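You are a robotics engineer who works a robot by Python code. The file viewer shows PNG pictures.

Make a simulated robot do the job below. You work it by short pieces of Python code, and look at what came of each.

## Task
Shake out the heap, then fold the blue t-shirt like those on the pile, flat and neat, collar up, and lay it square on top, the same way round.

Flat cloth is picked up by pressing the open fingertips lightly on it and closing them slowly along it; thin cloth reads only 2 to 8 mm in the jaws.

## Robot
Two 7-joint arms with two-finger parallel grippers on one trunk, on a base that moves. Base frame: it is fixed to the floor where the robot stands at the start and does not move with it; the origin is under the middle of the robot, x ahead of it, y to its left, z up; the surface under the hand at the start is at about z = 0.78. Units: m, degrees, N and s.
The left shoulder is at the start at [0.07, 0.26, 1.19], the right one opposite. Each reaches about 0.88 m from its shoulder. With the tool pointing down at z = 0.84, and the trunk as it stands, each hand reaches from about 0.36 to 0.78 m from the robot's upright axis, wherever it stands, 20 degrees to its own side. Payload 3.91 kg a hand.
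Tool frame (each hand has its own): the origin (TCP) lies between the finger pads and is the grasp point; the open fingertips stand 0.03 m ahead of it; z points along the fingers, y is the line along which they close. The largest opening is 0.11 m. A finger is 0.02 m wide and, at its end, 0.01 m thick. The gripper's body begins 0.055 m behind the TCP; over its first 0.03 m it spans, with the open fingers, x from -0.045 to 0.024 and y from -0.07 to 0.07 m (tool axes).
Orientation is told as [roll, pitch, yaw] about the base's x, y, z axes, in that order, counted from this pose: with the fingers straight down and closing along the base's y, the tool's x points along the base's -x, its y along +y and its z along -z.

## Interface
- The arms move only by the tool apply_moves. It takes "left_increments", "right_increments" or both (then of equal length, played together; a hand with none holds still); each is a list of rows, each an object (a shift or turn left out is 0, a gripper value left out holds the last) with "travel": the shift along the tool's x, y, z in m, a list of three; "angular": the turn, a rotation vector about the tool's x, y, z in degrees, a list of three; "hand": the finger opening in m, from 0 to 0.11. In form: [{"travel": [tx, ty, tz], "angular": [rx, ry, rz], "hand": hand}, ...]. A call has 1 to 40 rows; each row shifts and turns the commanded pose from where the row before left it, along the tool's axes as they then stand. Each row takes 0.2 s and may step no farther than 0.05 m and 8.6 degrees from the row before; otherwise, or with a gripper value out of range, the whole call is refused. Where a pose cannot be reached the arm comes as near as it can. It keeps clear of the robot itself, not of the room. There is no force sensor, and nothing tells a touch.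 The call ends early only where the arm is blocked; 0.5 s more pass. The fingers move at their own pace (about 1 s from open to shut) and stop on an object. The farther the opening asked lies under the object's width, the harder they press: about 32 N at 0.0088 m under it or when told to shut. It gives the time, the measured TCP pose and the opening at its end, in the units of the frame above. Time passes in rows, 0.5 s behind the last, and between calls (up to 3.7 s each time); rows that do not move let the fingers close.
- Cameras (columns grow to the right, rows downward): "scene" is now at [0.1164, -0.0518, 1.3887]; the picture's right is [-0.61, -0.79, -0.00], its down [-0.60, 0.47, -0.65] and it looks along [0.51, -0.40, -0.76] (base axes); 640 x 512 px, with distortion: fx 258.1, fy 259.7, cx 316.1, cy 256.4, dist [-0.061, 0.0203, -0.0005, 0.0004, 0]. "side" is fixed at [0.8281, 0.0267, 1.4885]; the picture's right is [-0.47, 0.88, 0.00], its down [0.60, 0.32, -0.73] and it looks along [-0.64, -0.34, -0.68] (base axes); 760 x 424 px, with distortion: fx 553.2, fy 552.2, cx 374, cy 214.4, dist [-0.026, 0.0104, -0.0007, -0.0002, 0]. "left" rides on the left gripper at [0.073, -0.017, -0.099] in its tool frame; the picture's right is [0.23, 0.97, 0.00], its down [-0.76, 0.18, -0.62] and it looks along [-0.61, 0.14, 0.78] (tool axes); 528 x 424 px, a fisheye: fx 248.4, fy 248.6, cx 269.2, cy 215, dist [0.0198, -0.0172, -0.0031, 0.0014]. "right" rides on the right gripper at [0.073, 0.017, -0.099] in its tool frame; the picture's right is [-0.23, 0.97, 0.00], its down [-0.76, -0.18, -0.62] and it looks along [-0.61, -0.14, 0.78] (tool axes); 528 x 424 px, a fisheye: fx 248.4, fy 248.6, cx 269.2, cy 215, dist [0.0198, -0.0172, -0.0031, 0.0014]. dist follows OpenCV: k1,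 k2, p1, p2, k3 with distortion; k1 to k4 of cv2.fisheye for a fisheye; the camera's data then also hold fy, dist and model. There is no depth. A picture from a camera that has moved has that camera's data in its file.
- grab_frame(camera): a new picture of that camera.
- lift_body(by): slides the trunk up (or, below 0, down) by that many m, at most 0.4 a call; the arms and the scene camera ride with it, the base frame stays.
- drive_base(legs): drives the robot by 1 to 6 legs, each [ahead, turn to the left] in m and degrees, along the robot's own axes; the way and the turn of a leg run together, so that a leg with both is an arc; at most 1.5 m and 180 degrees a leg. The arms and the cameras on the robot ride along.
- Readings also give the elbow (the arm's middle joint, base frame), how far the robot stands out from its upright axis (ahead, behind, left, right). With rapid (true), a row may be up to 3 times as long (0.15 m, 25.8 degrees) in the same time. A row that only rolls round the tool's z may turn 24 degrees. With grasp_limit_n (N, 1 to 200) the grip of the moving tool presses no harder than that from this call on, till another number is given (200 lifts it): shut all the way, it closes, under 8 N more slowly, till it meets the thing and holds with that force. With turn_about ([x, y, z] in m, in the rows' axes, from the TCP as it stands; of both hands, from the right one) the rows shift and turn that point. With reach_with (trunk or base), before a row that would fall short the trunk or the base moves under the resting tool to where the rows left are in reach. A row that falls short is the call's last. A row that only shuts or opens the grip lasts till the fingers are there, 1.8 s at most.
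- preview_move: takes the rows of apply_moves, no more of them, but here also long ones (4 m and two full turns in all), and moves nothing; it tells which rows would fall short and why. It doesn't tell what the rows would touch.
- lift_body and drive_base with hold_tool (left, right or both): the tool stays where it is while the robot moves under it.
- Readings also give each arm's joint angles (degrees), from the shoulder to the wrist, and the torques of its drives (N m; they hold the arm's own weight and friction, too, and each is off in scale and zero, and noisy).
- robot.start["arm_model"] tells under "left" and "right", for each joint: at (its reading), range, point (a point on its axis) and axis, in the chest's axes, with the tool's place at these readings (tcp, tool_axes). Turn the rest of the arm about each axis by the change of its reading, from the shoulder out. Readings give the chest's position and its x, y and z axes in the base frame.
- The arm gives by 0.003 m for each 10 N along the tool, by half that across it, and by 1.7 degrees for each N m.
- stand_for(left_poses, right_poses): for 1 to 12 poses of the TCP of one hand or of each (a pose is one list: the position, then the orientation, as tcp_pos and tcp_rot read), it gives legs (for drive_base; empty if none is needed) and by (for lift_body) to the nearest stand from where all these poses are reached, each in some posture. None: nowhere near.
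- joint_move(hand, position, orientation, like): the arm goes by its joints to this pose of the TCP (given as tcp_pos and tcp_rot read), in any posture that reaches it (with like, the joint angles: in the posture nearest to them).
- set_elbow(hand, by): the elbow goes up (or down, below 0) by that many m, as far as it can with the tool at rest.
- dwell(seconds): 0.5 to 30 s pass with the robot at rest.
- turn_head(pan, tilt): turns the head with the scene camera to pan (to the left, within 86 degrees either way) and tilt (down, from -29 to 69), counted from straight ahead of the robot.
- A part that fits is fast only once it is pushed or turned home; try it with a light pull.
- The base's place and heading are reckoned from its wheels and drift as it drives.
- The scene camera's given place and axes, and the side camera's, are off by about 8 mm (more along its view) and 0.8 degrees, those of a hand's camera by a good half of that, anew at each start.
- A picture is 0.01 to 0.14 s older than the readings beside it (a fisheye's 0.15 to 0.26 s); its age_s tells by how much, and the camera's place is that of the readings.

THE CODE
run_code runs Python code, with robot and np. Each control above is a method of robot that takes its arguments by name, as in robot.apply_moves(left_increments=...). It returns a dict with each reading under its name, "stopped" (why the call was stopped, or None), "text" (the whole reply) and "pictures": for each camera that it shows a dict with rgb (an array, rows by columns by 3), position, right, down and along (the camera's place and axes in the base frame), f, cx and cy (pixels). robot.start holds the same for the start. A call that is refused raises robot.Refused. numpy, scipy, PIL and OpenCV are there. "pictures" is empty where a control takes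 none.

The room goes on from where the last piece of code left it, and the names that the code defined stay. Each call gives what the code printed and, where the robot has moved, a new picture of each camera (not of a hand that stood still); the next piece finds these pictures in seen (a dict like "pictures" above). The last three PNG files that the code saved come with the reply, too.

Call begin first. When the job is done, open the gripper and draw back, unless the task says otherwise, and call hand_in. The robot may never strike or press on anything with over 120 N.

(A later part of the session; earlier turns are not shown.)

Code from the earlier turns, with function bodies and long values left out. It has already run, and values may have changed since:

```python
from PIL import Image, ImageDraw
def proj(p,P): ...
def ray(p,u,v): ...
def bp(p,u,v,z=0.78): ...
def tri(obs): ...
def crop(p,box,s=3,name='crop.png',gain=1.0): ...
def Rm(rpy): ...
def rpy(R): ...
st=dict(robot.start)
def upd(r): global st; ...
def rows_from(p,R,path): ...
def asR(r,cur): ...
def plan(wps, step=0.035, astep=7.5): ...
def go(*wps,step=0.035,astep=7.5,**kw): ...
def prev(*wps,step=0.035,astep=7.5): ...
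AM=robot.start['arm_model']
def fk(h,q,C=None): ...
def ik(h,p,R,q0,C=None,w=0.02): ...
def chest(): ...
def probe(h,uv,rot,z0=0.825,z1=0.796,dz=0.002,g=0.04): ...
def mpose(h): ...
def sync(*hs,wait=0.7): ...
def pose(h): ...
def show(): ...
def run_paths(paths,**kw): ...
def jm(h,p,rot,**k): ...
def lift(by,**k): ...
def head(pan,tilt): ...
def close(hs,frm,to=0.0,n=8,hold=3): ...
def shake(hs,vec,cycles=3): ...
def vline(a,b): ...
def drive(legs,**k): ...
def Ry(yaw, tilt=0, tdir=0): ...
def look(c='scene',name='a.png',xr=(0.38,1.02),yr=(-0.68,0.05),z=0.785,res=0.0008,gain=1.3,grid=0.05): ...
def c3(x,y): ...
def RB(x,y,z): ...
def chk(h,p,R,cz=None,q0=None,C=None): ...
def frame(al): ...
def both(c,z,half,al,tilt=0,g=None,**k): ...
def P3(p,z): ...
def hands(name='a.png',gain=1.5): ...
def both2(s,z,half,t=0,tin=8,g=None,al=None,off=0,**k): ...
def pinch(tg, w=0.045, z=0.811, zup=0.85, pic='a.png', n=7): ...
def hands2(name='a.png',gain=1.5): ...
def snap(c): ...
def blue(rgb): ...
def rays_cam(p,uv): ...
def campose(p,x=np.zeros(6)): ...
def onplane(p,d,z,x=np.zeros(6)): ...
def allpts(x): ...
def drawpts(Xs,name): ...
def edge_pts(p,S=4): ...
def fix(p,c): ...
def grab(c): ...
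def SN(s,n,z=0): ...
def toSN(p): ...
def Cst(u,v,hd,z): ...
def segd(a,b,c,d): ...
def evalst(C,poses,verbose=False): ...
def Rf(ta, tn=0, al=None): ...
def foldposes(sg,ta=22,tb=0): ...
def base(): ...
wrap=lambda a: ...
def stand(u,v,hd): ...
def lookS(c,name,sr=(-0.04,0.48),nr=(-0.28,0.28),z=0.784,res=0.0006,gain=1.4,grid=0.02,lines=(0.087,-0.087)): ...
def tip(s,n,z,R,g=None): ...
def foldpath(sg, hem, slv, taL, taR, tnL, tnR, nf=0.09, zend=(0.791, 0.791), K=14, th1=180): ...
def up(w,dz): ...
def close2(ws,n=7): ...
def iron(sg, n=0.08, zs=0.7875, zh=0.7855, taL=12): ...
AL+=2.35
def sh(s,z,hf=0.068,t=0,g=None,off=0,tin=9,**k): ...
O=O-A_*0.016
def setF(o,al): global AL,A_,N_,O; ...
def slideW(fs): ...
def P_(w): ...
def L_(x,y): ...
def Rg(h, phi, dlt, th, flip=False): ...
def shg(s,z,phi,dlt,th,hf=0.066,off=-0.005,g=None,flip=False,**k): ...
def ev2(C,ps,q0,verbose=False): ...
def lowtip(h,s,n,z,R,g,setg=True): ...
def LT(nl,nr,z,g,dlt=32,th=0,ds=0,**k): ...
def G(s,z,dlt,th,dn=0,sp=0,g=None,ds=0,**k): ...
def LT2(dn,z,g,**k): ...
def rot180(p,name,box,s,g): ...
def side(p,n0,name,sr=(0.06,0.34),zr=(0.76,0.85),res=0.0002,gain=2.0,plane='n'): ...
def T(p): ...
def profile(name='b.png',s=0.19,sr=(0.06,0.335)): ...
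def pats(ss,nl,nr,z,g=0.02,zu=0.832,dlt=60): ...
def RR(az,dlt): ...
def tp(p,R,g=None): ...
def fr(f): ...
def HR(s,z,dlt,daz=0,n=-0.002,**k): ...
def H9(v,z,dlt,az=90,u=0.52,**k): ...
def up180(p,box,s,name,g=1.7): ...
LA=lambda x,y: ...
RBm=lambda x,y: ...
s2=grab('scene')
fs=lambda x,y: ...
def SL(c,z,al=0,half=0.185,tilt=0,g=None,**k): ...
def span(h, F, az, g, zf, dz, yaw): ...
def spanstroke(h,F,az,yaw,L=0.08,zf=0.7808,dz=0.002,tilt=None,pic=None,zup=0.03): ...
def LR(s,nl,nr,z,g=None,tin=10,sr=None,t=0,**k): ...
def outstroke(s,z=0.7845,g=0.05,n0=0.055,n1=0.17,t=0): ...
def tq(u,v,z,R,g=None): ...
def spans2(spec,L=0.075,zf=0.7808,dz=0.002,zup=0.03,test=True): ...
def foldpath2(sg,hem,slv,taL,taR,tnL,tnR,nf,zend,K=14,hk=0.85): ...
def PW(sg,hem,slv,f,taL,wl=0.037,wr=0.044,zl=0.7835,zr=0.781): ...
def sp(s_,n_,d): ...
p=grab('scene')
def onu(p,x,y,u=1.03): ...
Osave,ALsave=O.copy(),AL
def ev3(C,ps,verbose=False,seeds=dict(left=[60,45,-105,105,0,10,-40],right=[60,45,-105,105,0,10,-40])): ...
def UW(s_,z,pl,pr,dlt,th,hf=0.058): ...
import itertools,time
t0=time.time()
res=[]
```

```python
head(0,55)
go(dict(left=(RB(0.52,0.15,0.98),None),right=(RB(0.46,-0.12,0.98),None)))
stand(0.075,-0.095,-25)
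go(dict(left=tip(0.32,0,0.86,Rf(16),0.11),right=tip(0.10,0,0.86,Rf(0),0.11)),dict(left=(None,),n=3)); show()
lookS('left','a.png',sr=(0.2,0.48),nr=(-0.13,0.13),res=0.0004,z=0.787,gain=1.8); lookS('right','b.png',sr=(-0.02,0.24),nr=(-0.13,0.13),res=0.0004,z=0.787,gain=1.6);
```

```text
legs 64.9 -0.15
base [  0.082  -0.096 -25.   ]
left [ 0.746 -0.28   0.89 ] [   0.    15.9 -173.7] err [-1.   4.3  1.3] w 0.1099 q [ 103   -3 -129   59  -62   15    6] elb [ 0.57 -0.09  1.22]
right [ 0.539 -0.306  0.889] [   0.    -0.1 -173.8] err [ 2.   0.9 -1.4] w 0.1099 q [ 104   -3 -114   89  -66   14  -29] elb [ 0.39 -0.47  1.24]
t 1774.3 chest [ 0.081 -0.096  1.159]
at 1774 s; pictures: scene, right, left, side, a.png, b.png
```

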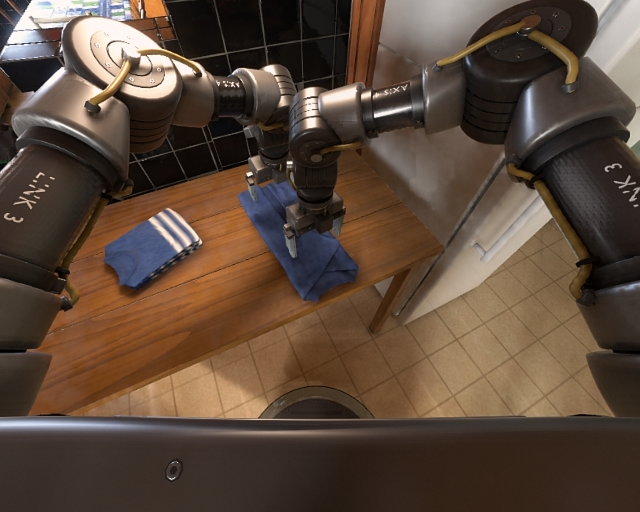

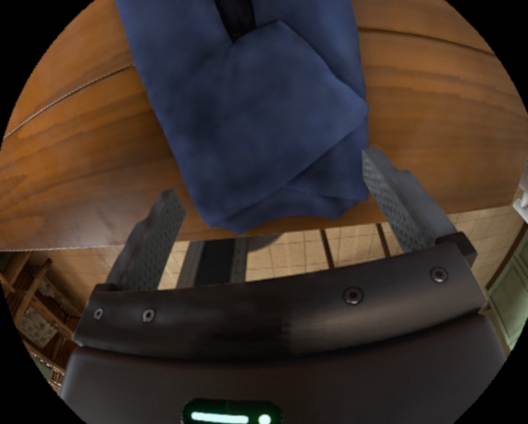

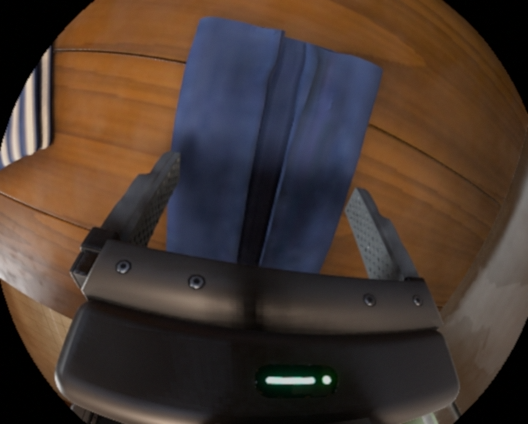

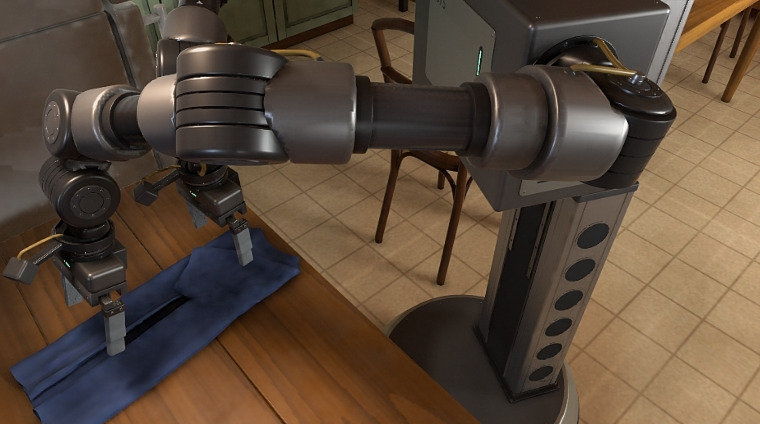

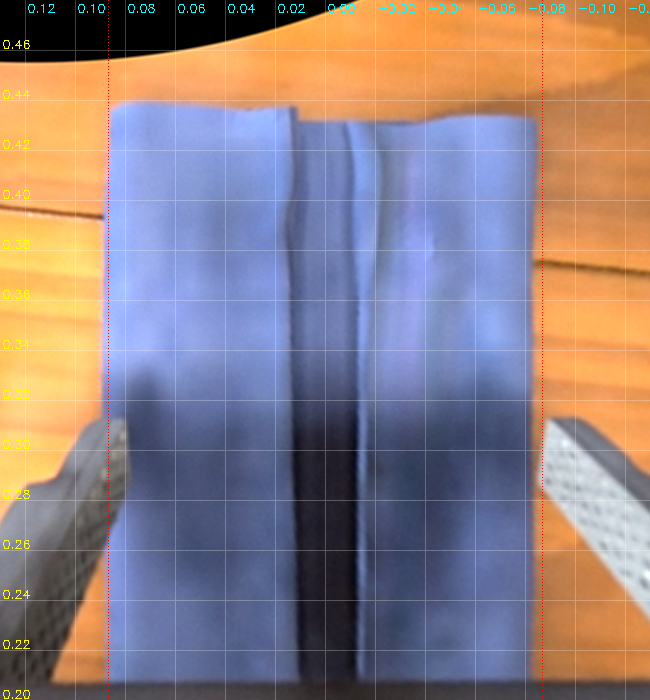

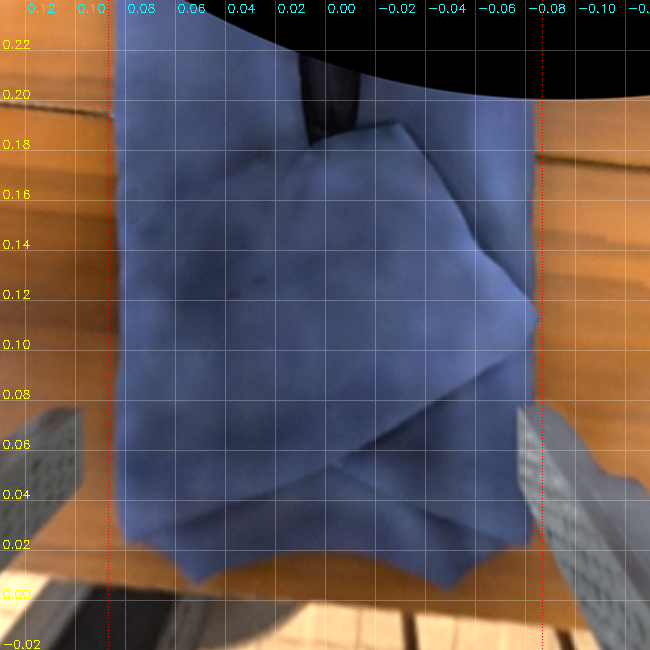

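```python
import linecache
show()
lookS('scene','a.png',sr=(-0.06,0.5),nr=(-0.2,0.2),res=0.0006,z=0.79)
p=grab('side'); Image.fromarray(p['rgb']).resize((1520,848),Image.LANCZOS).save('b.png')
p=grab('scene'); Image.fromarray(p['rgb']).resize((1280,1024),Image.LANCZOS).save('c.png')
```

```text
left [ 0.746 -0.28   0.89 ] [   0.    15.9 -173.7] err [-1.   4.3  1.3] w 0.1099 q [ 103   -3 -129   59  -62   15    6] elb [ 0.57 -0.09  1.22]
right [ 0.539 -0.306  0.889] [   0.    -0.1 -173.8] err [ 2.   0.9 -1.4] w 0.1099 q [ 104   -3 -114   89  -66   14  -29] elb [ 0.39 -0.47  1.24]
t 1774.3 chest [ 0.081 -0.096  1.159]
at 1774 s; pictures: a.png, b.png, c.png
```

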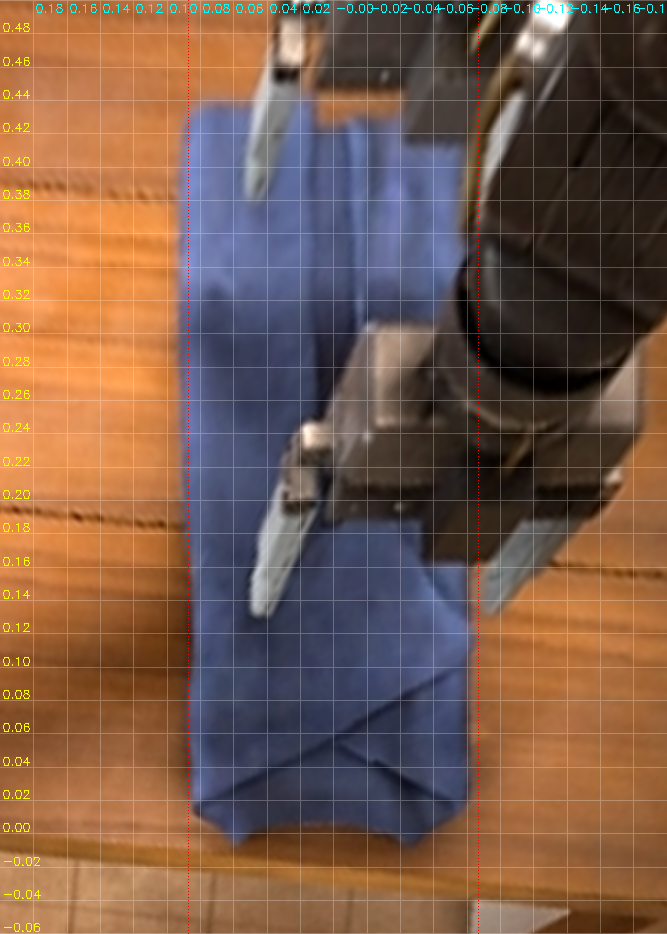

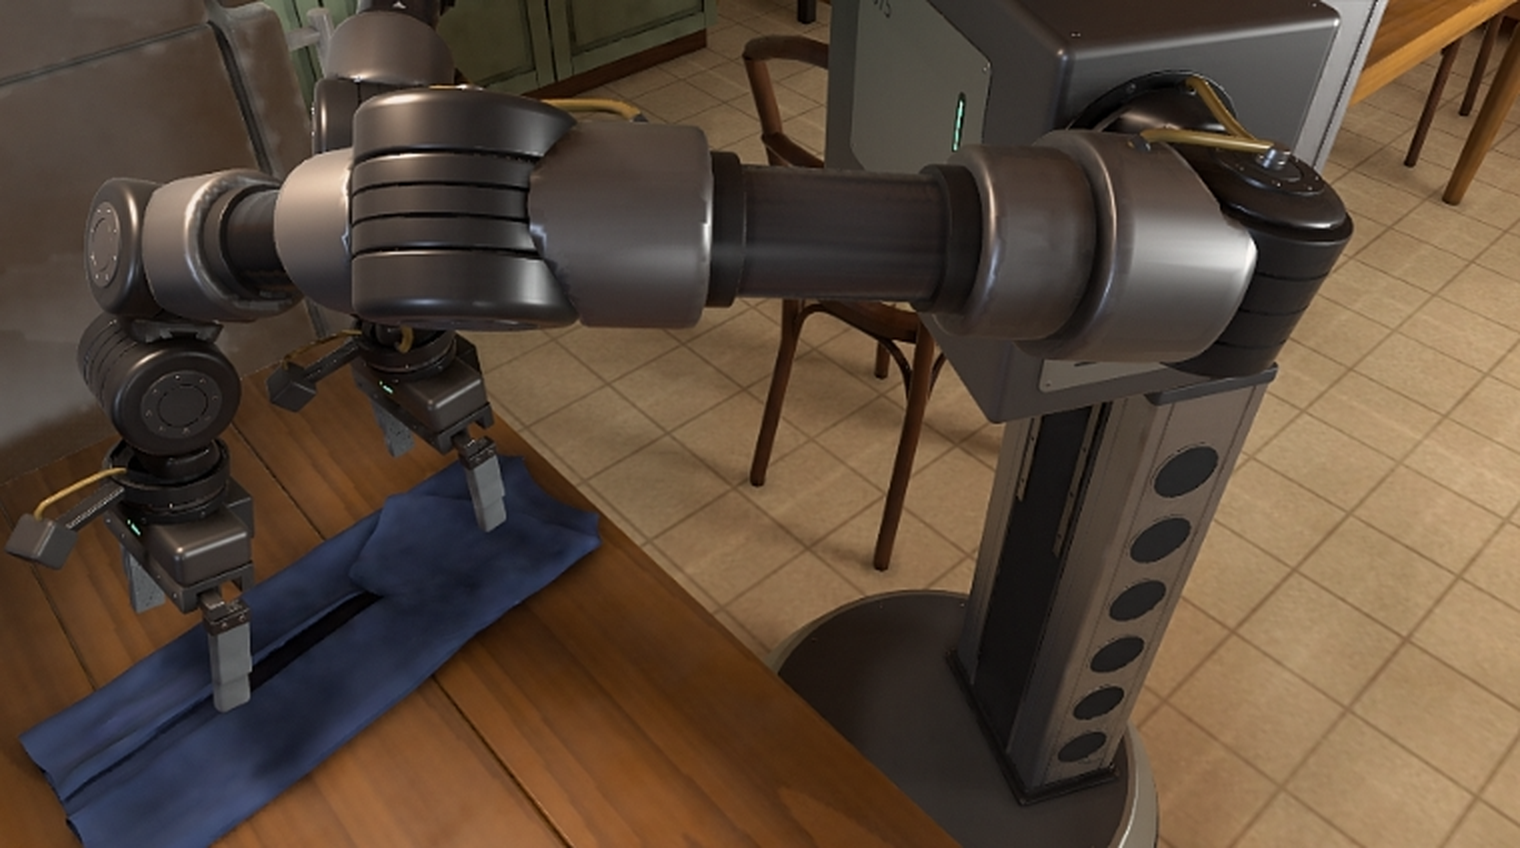

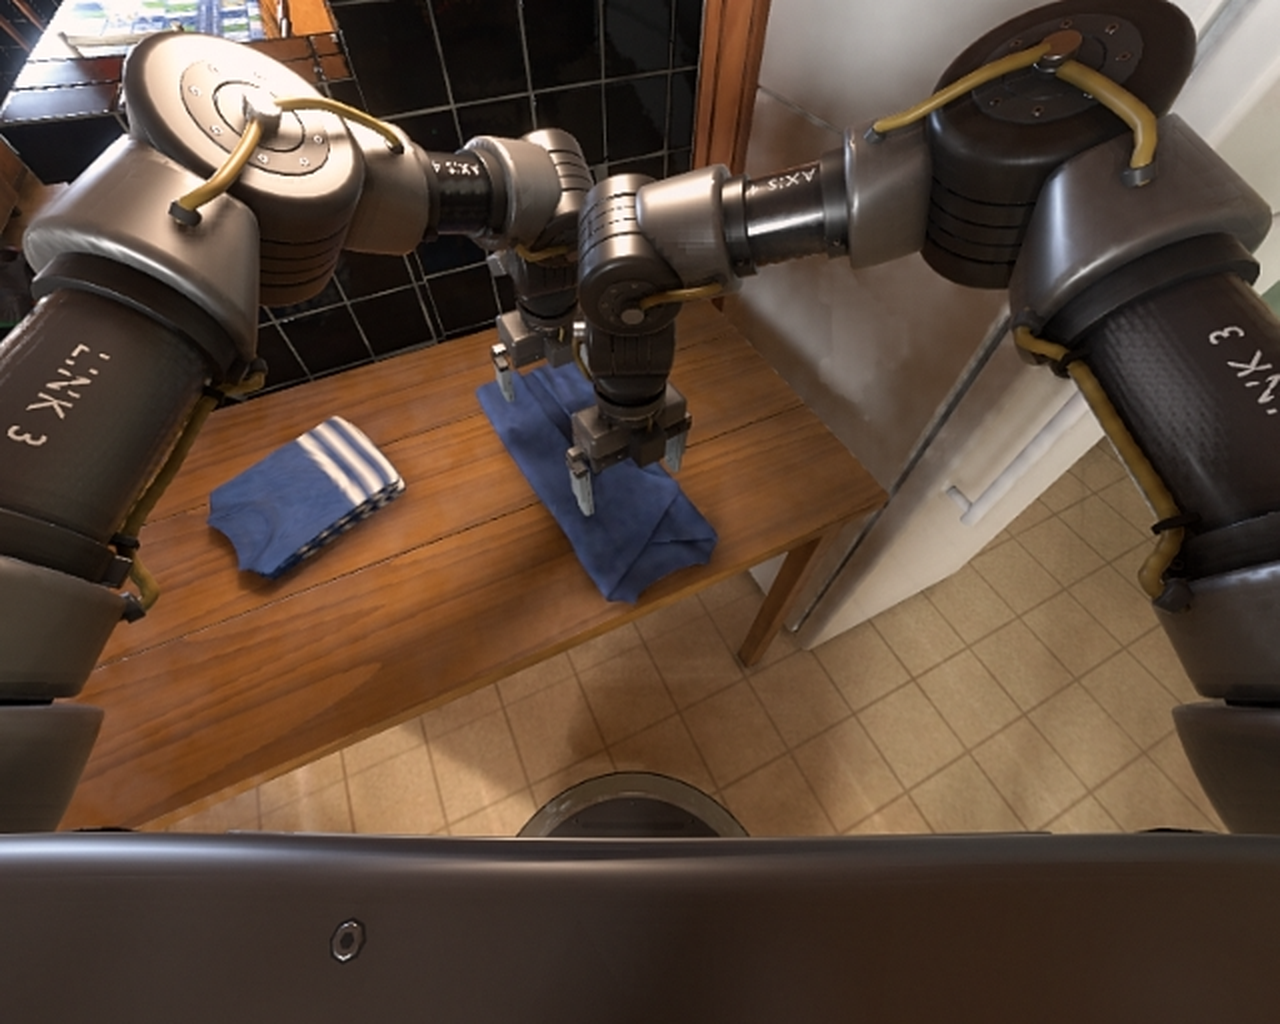

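```python
O0=O.copy(); AL0=AL; O1=np.array([0.362,-0.209,0]); AL1=0.5
print(O0,AL0)
def slideW(fs):
    W=[]
    for f in fs:
        setF(O0+(O1-O0)*f,AL0+(AL1-AL0)*f)
        W.append(dict(left=tip(0.33,0,0.7865,Rf(16)),right=tip(0.10,0,0.786,Rf(0)),step=0.010))
    return W
W=slideW([0,0.5,1]); setF(O0,AL0)
r=prev(*W)
go(dict(left=tip(0.33,0,0.80,Rf(16),0.11),right=tip(0.10,0,0.80,Rf(0),0.11)),dict(left=(None,),n=1))
go(dict(left=tip(0.33,0,0.7865,Rf(16)),right=tip(0.10,0,0.786,Rf(0)),step=0.007),dict(left=(None,),n=1)); show()
go(*slideW([0.1,0.2,0.3])); show()
lookS('left','a.png',sr=(0.2,0.48),nr=(-0.16,0.16),res=0.0005,gain=1.8)
lookS('right','b.png',sr=(-0.04,0.26),nr=(-0.16,0.16),res=0.0005,gain=1.8)
p=grab('side'); crop(p,(0,150,420,424),3.5,'c.png',1.5)
```

```text
[ 0.437 -0.317  0.   ] 6.1
every row is in reach
left [ 0.756 -0.281  0.817] [   0.    15.9 -173.7] err [-1.6  2.7  1.7] w 0.1099 q [  92   -4 -128   49  -61   10    1] elb [ 0.57 -0.09  1.16]
right [ 0.537 -0.306  0.816] [   0.     0.  -173.8] err [0.  0.9 0.1] w 0.1099 q [  96   -4 -118   85  -62    8  -31] elb [ 0.4  -0.47  1.19]
t 1776.5 chest [ 0.08  -0.095  1.16 ]
left [ 0.735 -0.258  0.817] [   0.1   16.2 -175.2] err [-0.3  2.6  1.2] w 0.1099 q [  94    2 -126   63  -61    3    5] elb [ 0.59 -0.06  1.18]
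right [ 0.513 -0.277  0.818] [   0.1    0.3 -175.3] err [-1.   0.6  1.7] w 0.1099 q [  96   -6 -117   90  -63    6  -23] elb [ 0.4  -0.46  1.19]
t 1778.0 chest [ 0.08  -0.096  1.161]
at 1778 s; pictures: scene, right, left, side, a.png, b.png, c.png
```

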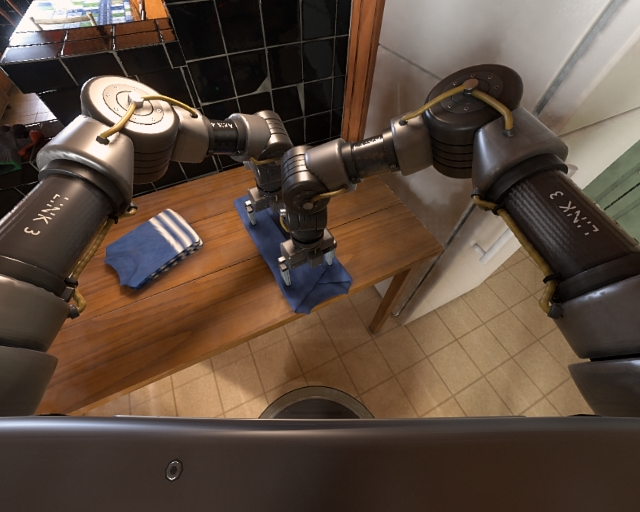

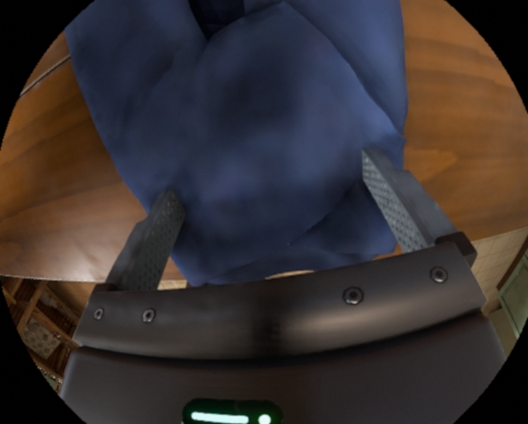

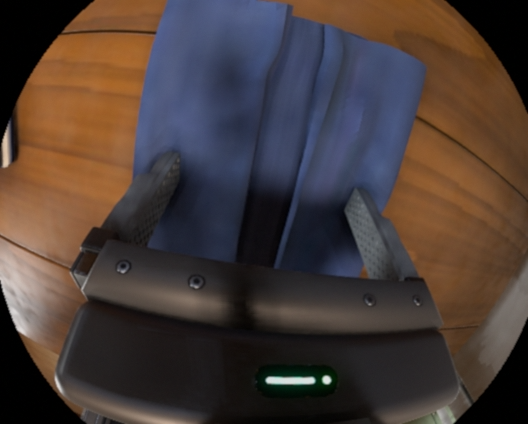

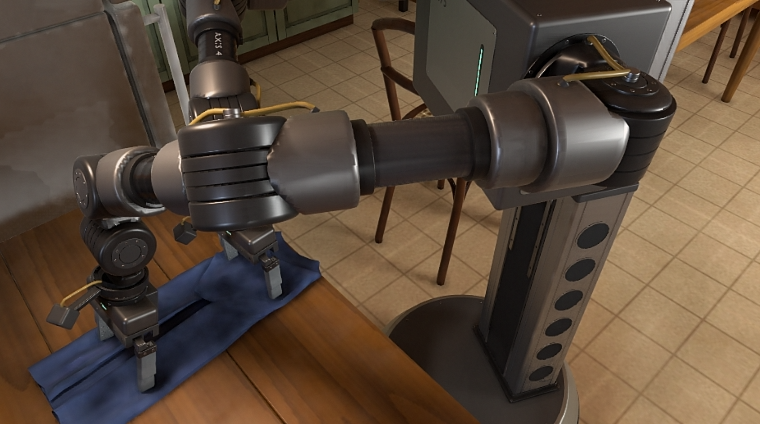

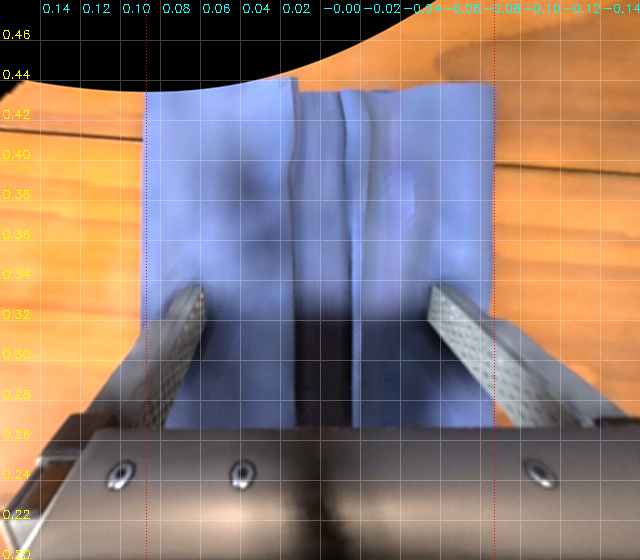

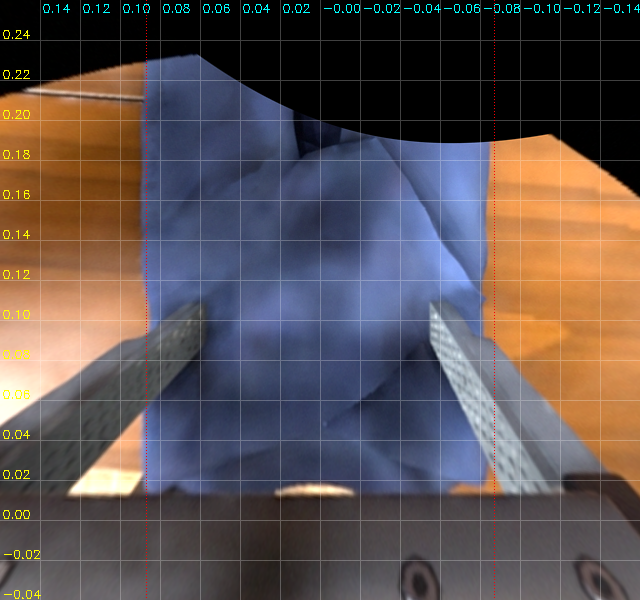

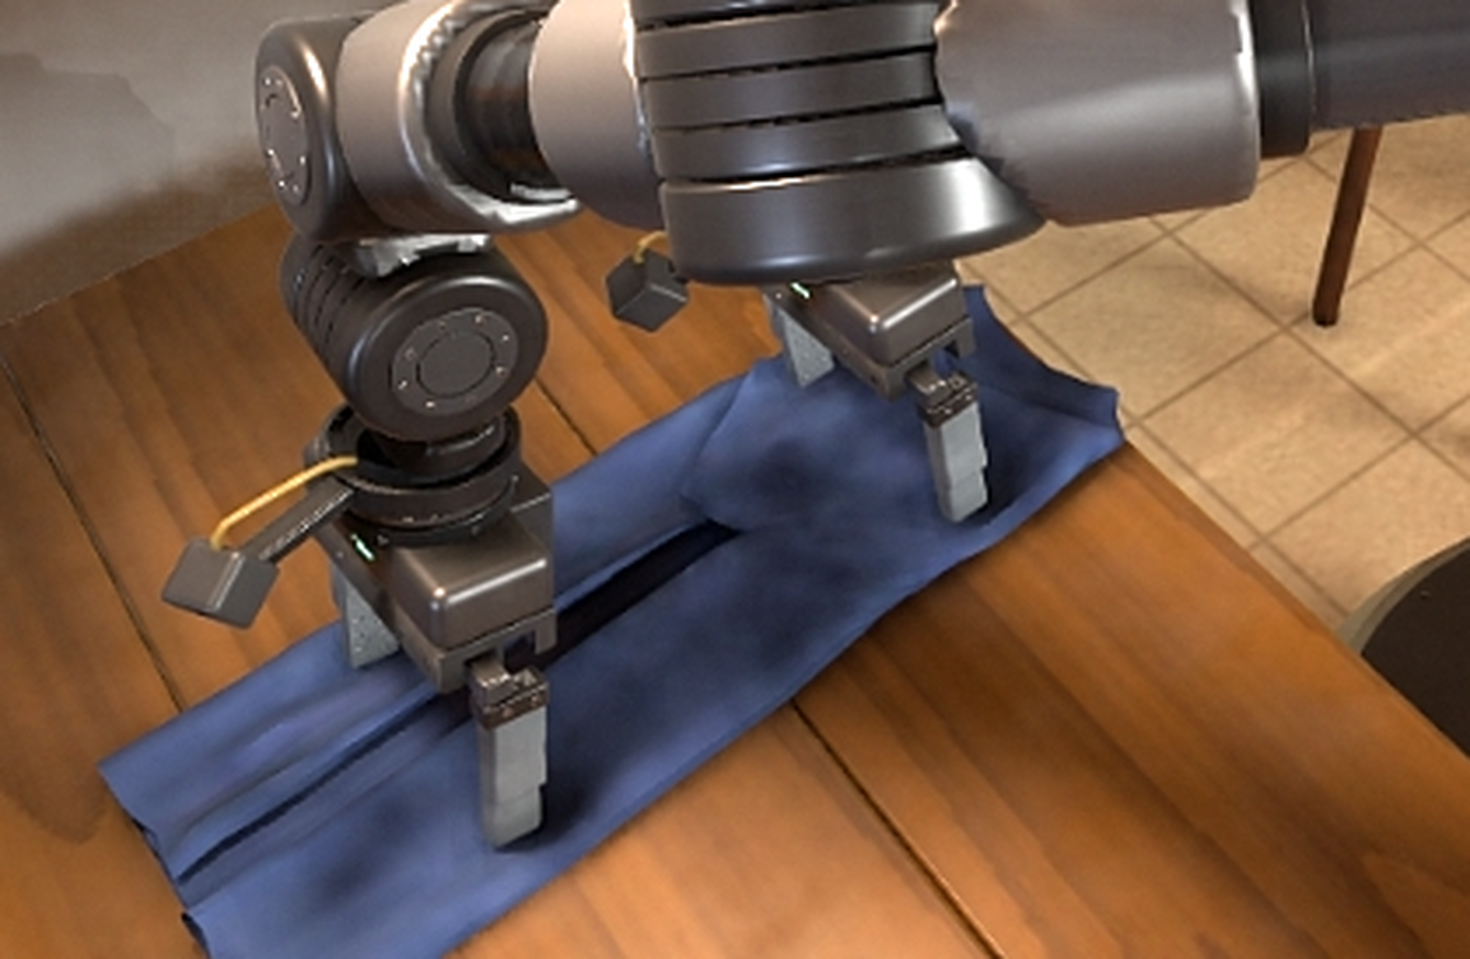

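```python
go(*slideW([0.4,0.5,0.6,0.7,0.8,0.9,1.0])); show()
go(dict(left=tip(0.33,0,0.80,Rf(16)),right=tip(0.10,0,0.80,Rf(0)),step=0.008),dict(left=tip(0.33,0,0.86,Rf(16)),right=tip(0.09,0.0,0.86,Rf(0))),dict(left=(None,),n=2)); show()
lookS('left','a.png',sr=(0.2,0.48),nr=(-0.16,0.16),res=0.0005,gain=1.8)
lookS('right','b.png',sr=(-0.04,0.26),nr=(-0.16,0.16),res=0.0005,gain=1.8)
p=grab('side'); crop(p,(0,150,420,424),3.5,'c.png',1.5)
```

```text
left [ 0.682 -0.205  0.816] [  -0.1   16.1 -179.1] err [-1.5  1.2  1.1] w 0.1099 q [  97   12 -123   88  -62   -8   13] elb [ 0.61 -0.    1.19]
right [ 0.463 -0.207  0.817] [   0.1    0.2 -179.3] err [0.9 1.5 1.2] w 0.1099 q [  94  -13 -112   98  -66    1   -6] elb [ 0.41 -0.42  1.17]
t 1781.7 chest [ 0.08  -0.096  1.161]
left [ 0.684 -0.204  0.887] [  -0.2   16.  -179.1] err [ 0.6  2.3 -1.3] w 0.1099 q [ 104   13 -119   92  -68   -2   14] elb [0.61 0.01 1.24]
right [ 0.451 -0.208  0.891] [   0.1    0.2 -179.3] err [-0.9  0.1  1. ] w 0.1099 q [ 103  -10 -105  105  -70    7   -1] elb [ 0.4  -0.42  1.23]
t 1783.3 chest [ 0.081 -0.097  1.161]
at 1783 s; pictures: scene, right, left, side, a.png, b.png, c.png
```

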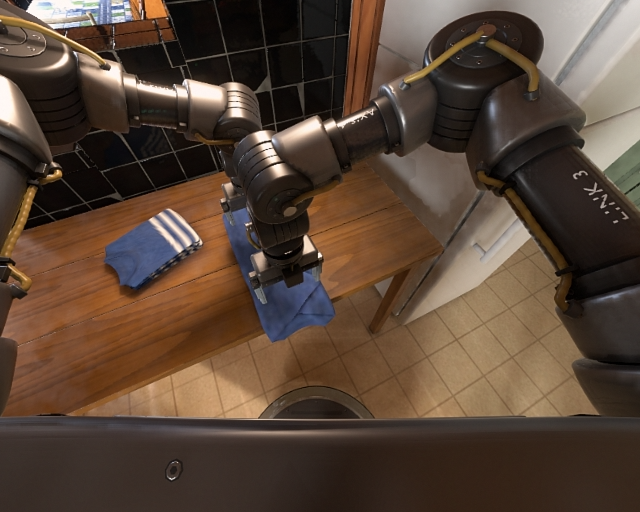

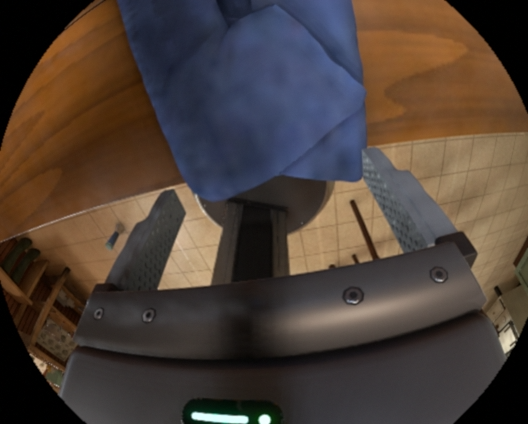

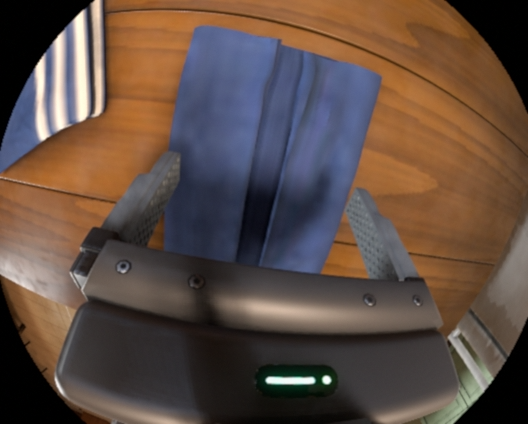

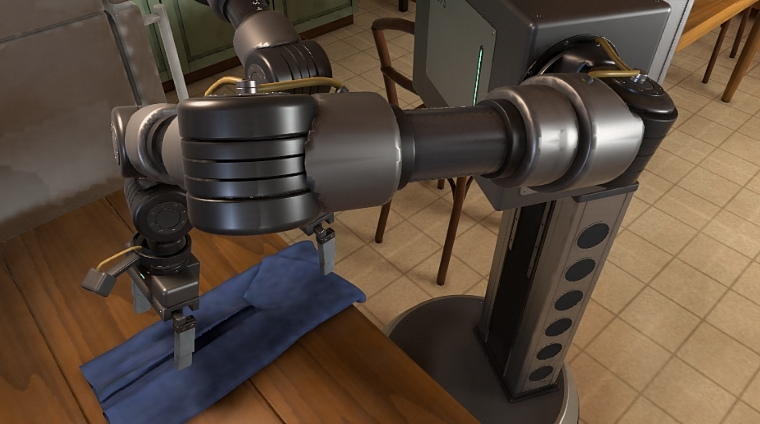

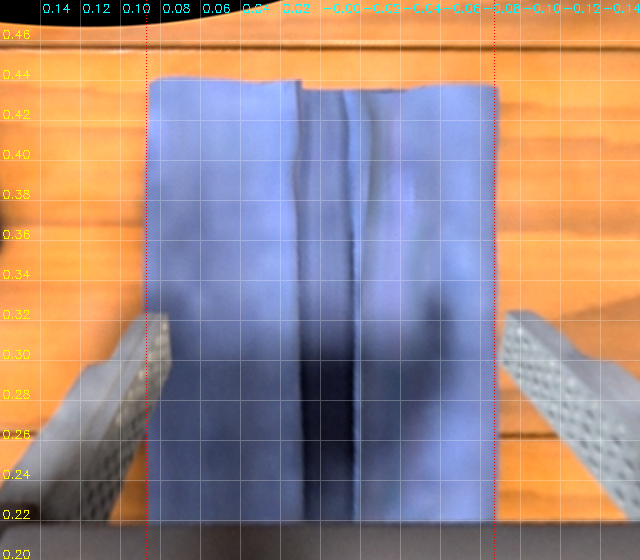

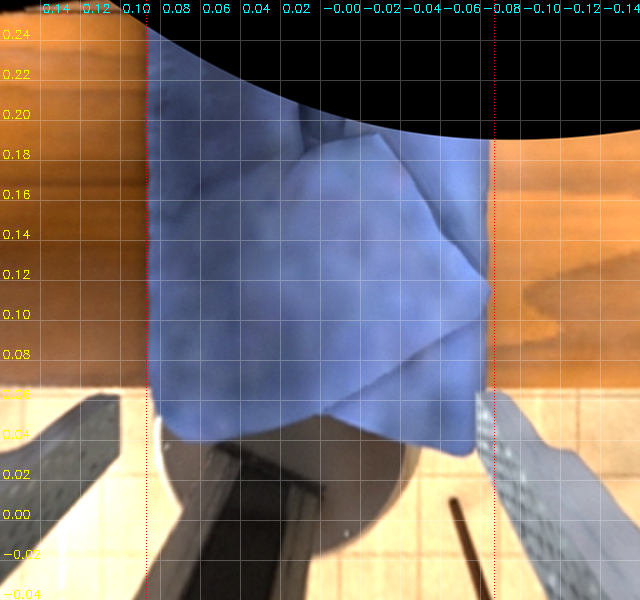

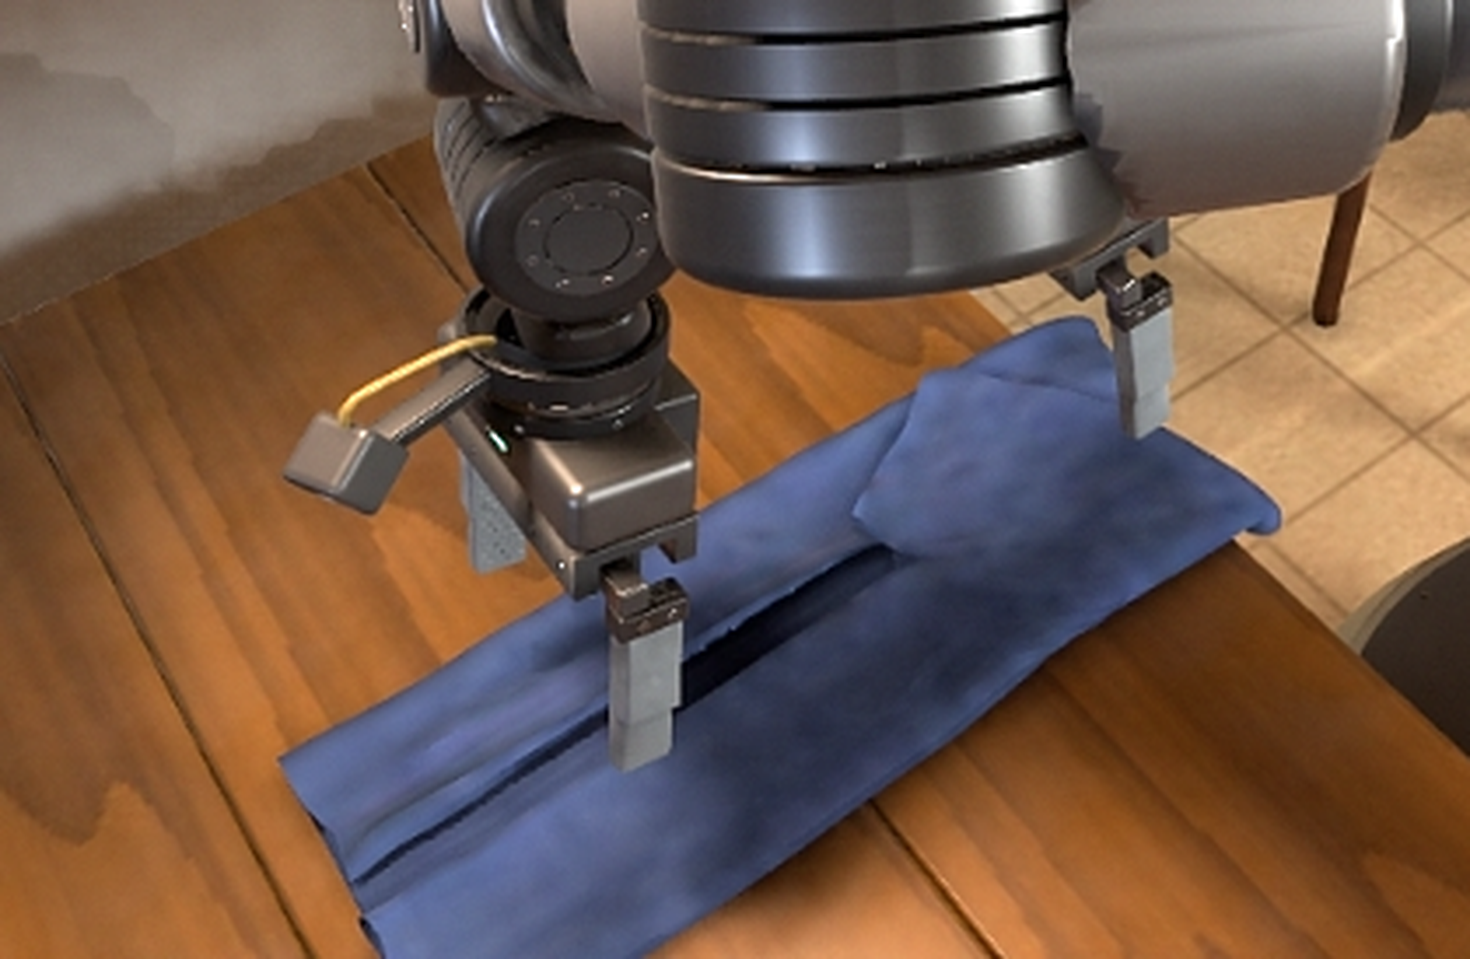

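```python
hd=base()[2]
w1=dict(left=(SN(0.30,0.08,1.0),),right=(SN(0.10,-0.08,1.0),)); w2=dict(left=(RB(0.47,0.13,1.0),Ry(hd-90),0.08),right=(RB(0.47,-0.13,1.0),Ry(hd+90),0.08))
r=prev(w1,w2); print(base())
```

```text
every row is in reach
(np.float64(0.08244354434485487), np.float64(-0.09600761425979687), -25.0)
at 1783 s; pictures: scene, side
```

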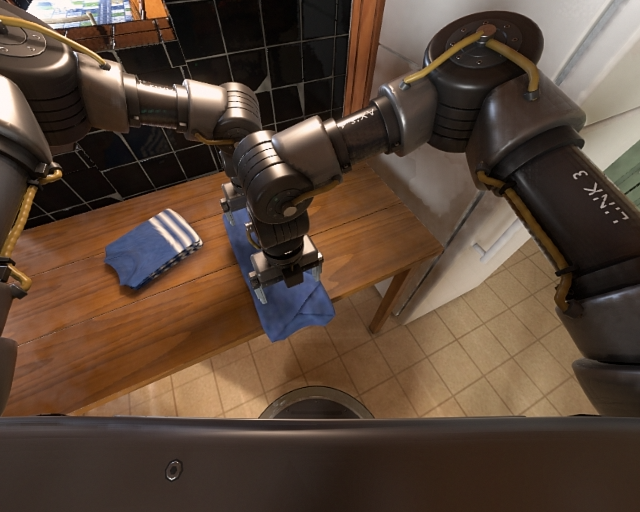

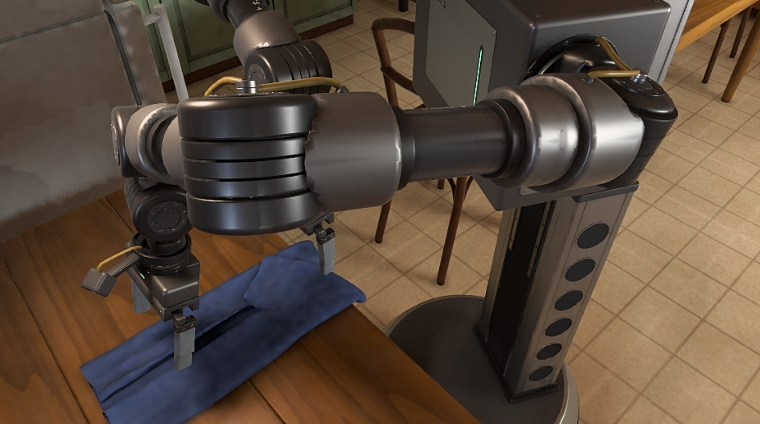

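```python
go(w1); go(w2); show()
lift(0.06); show()
```

```text
left [ 0.561 -0.177  0.998] [   0.2    0.  -115. ] err [-0.9  0.9 -2. ] w 0.0801 q [ 119   18 -110  114  -69   21   94] elb [0.59 0.05 1.33]
right [ 0.451 -0.413  0.999] [-0.3 -0.2 65.2] err [-0.   0.5 -0.6] w 0.0798 q [ 120   18 -112  113  -68   21   94] elb [ 0.29 -0.58  1.33]
t 1789.8 chest [ 0.08  -0.096  1.16 ]
left [ 0.559 -0.178  1.057] [   0.2    0.  -115.1] err [0. 0. 0.] w 0.0801 q [ 119   18 -111  113  -69   21   94] elb [0.59 0.05 1.39]
right [ 0.452 -0.413  1.06 ] [-0.3 -0.2 65.2] err [0. 0. 0.] w 0.0798 q [ 120   18 -112  113  -68   21   94] elb [ 0.29 -0.58  1.39]
t 1791.8 chest [ 0.081 -0.097  1.219]
at 1792 s; pictures: scene, right, left, side
```

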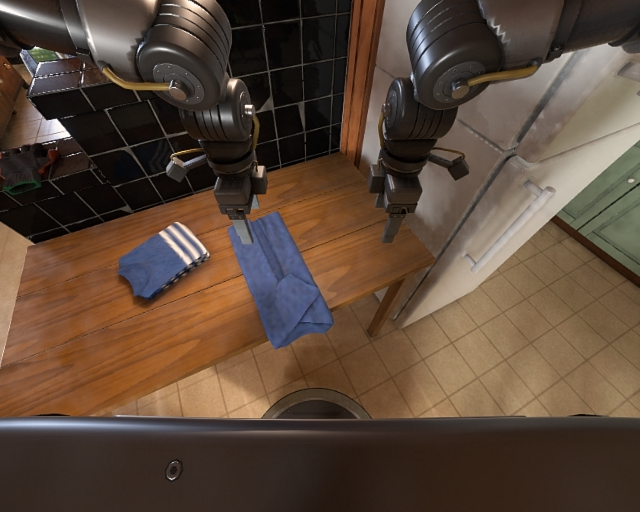

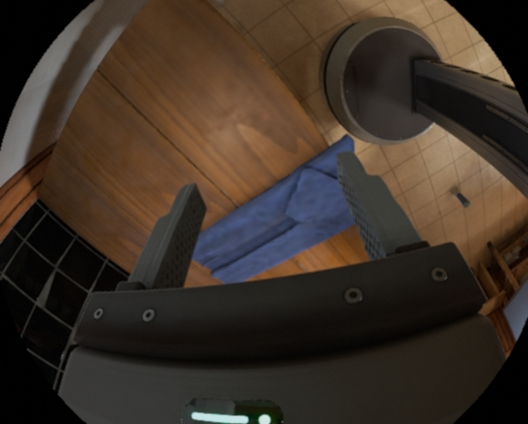

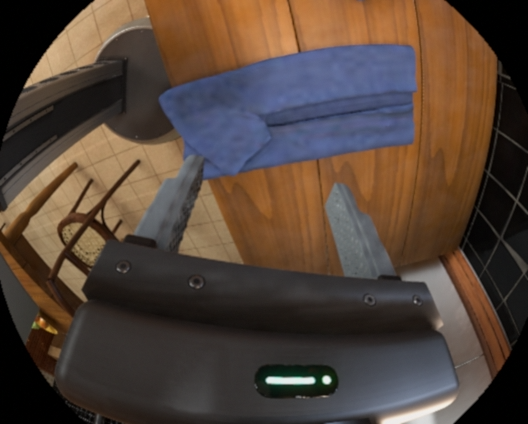

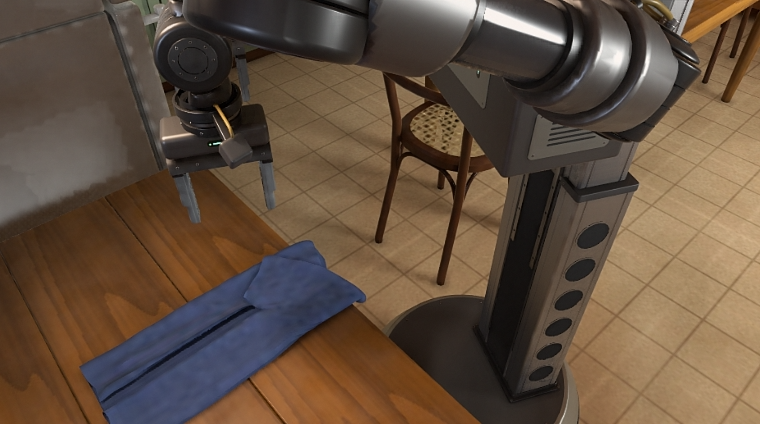

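```python
lift(-0.07)
r=drive([[0.10,0]]); print(base(), r['stopped'])
stand(-0.005,-0.19,0); 
lift(0.08); show()
lookS('scene','c.png')
a=lookS('left','a.png',sr=(-0.02,0.48),nr=(-0.16,0.16),res=0.0006,gain=1.8)
b=lookS('right','b.png',sr=(-0.02,0.48),nr=(-0.16,0.16),res=0.0006,gain=1.8)
```

```text
(np.float64(0.168639178322675), np.float64(-0.13723191150258393), -25.200000000000003) None
legs 42.1 -0.181
base [ 0.002 -0.19  -0.5  ]
left [ 0.47  -0.062  1.068] [  0.2   0.1 -90.5] err [0. 0. 0.] w 0.0801 q [ 119   18 -111  113  -69   21   94] elb [0.4  0.16 1.4 ]
right [ 0.469 -0.322  1.069] [-0.2 -0.2 89.8] err [0. 0. 0.] w 0.0798 q [ 120   18 -112  114  -68   21   94] elb [ 0.39 -0.54  1.4 ]
t 1805.6 chest [ 0.    -0.187  1.228]
at 1806 s; pictures: scene, right, left, side, c.png, a.png, b.png
```

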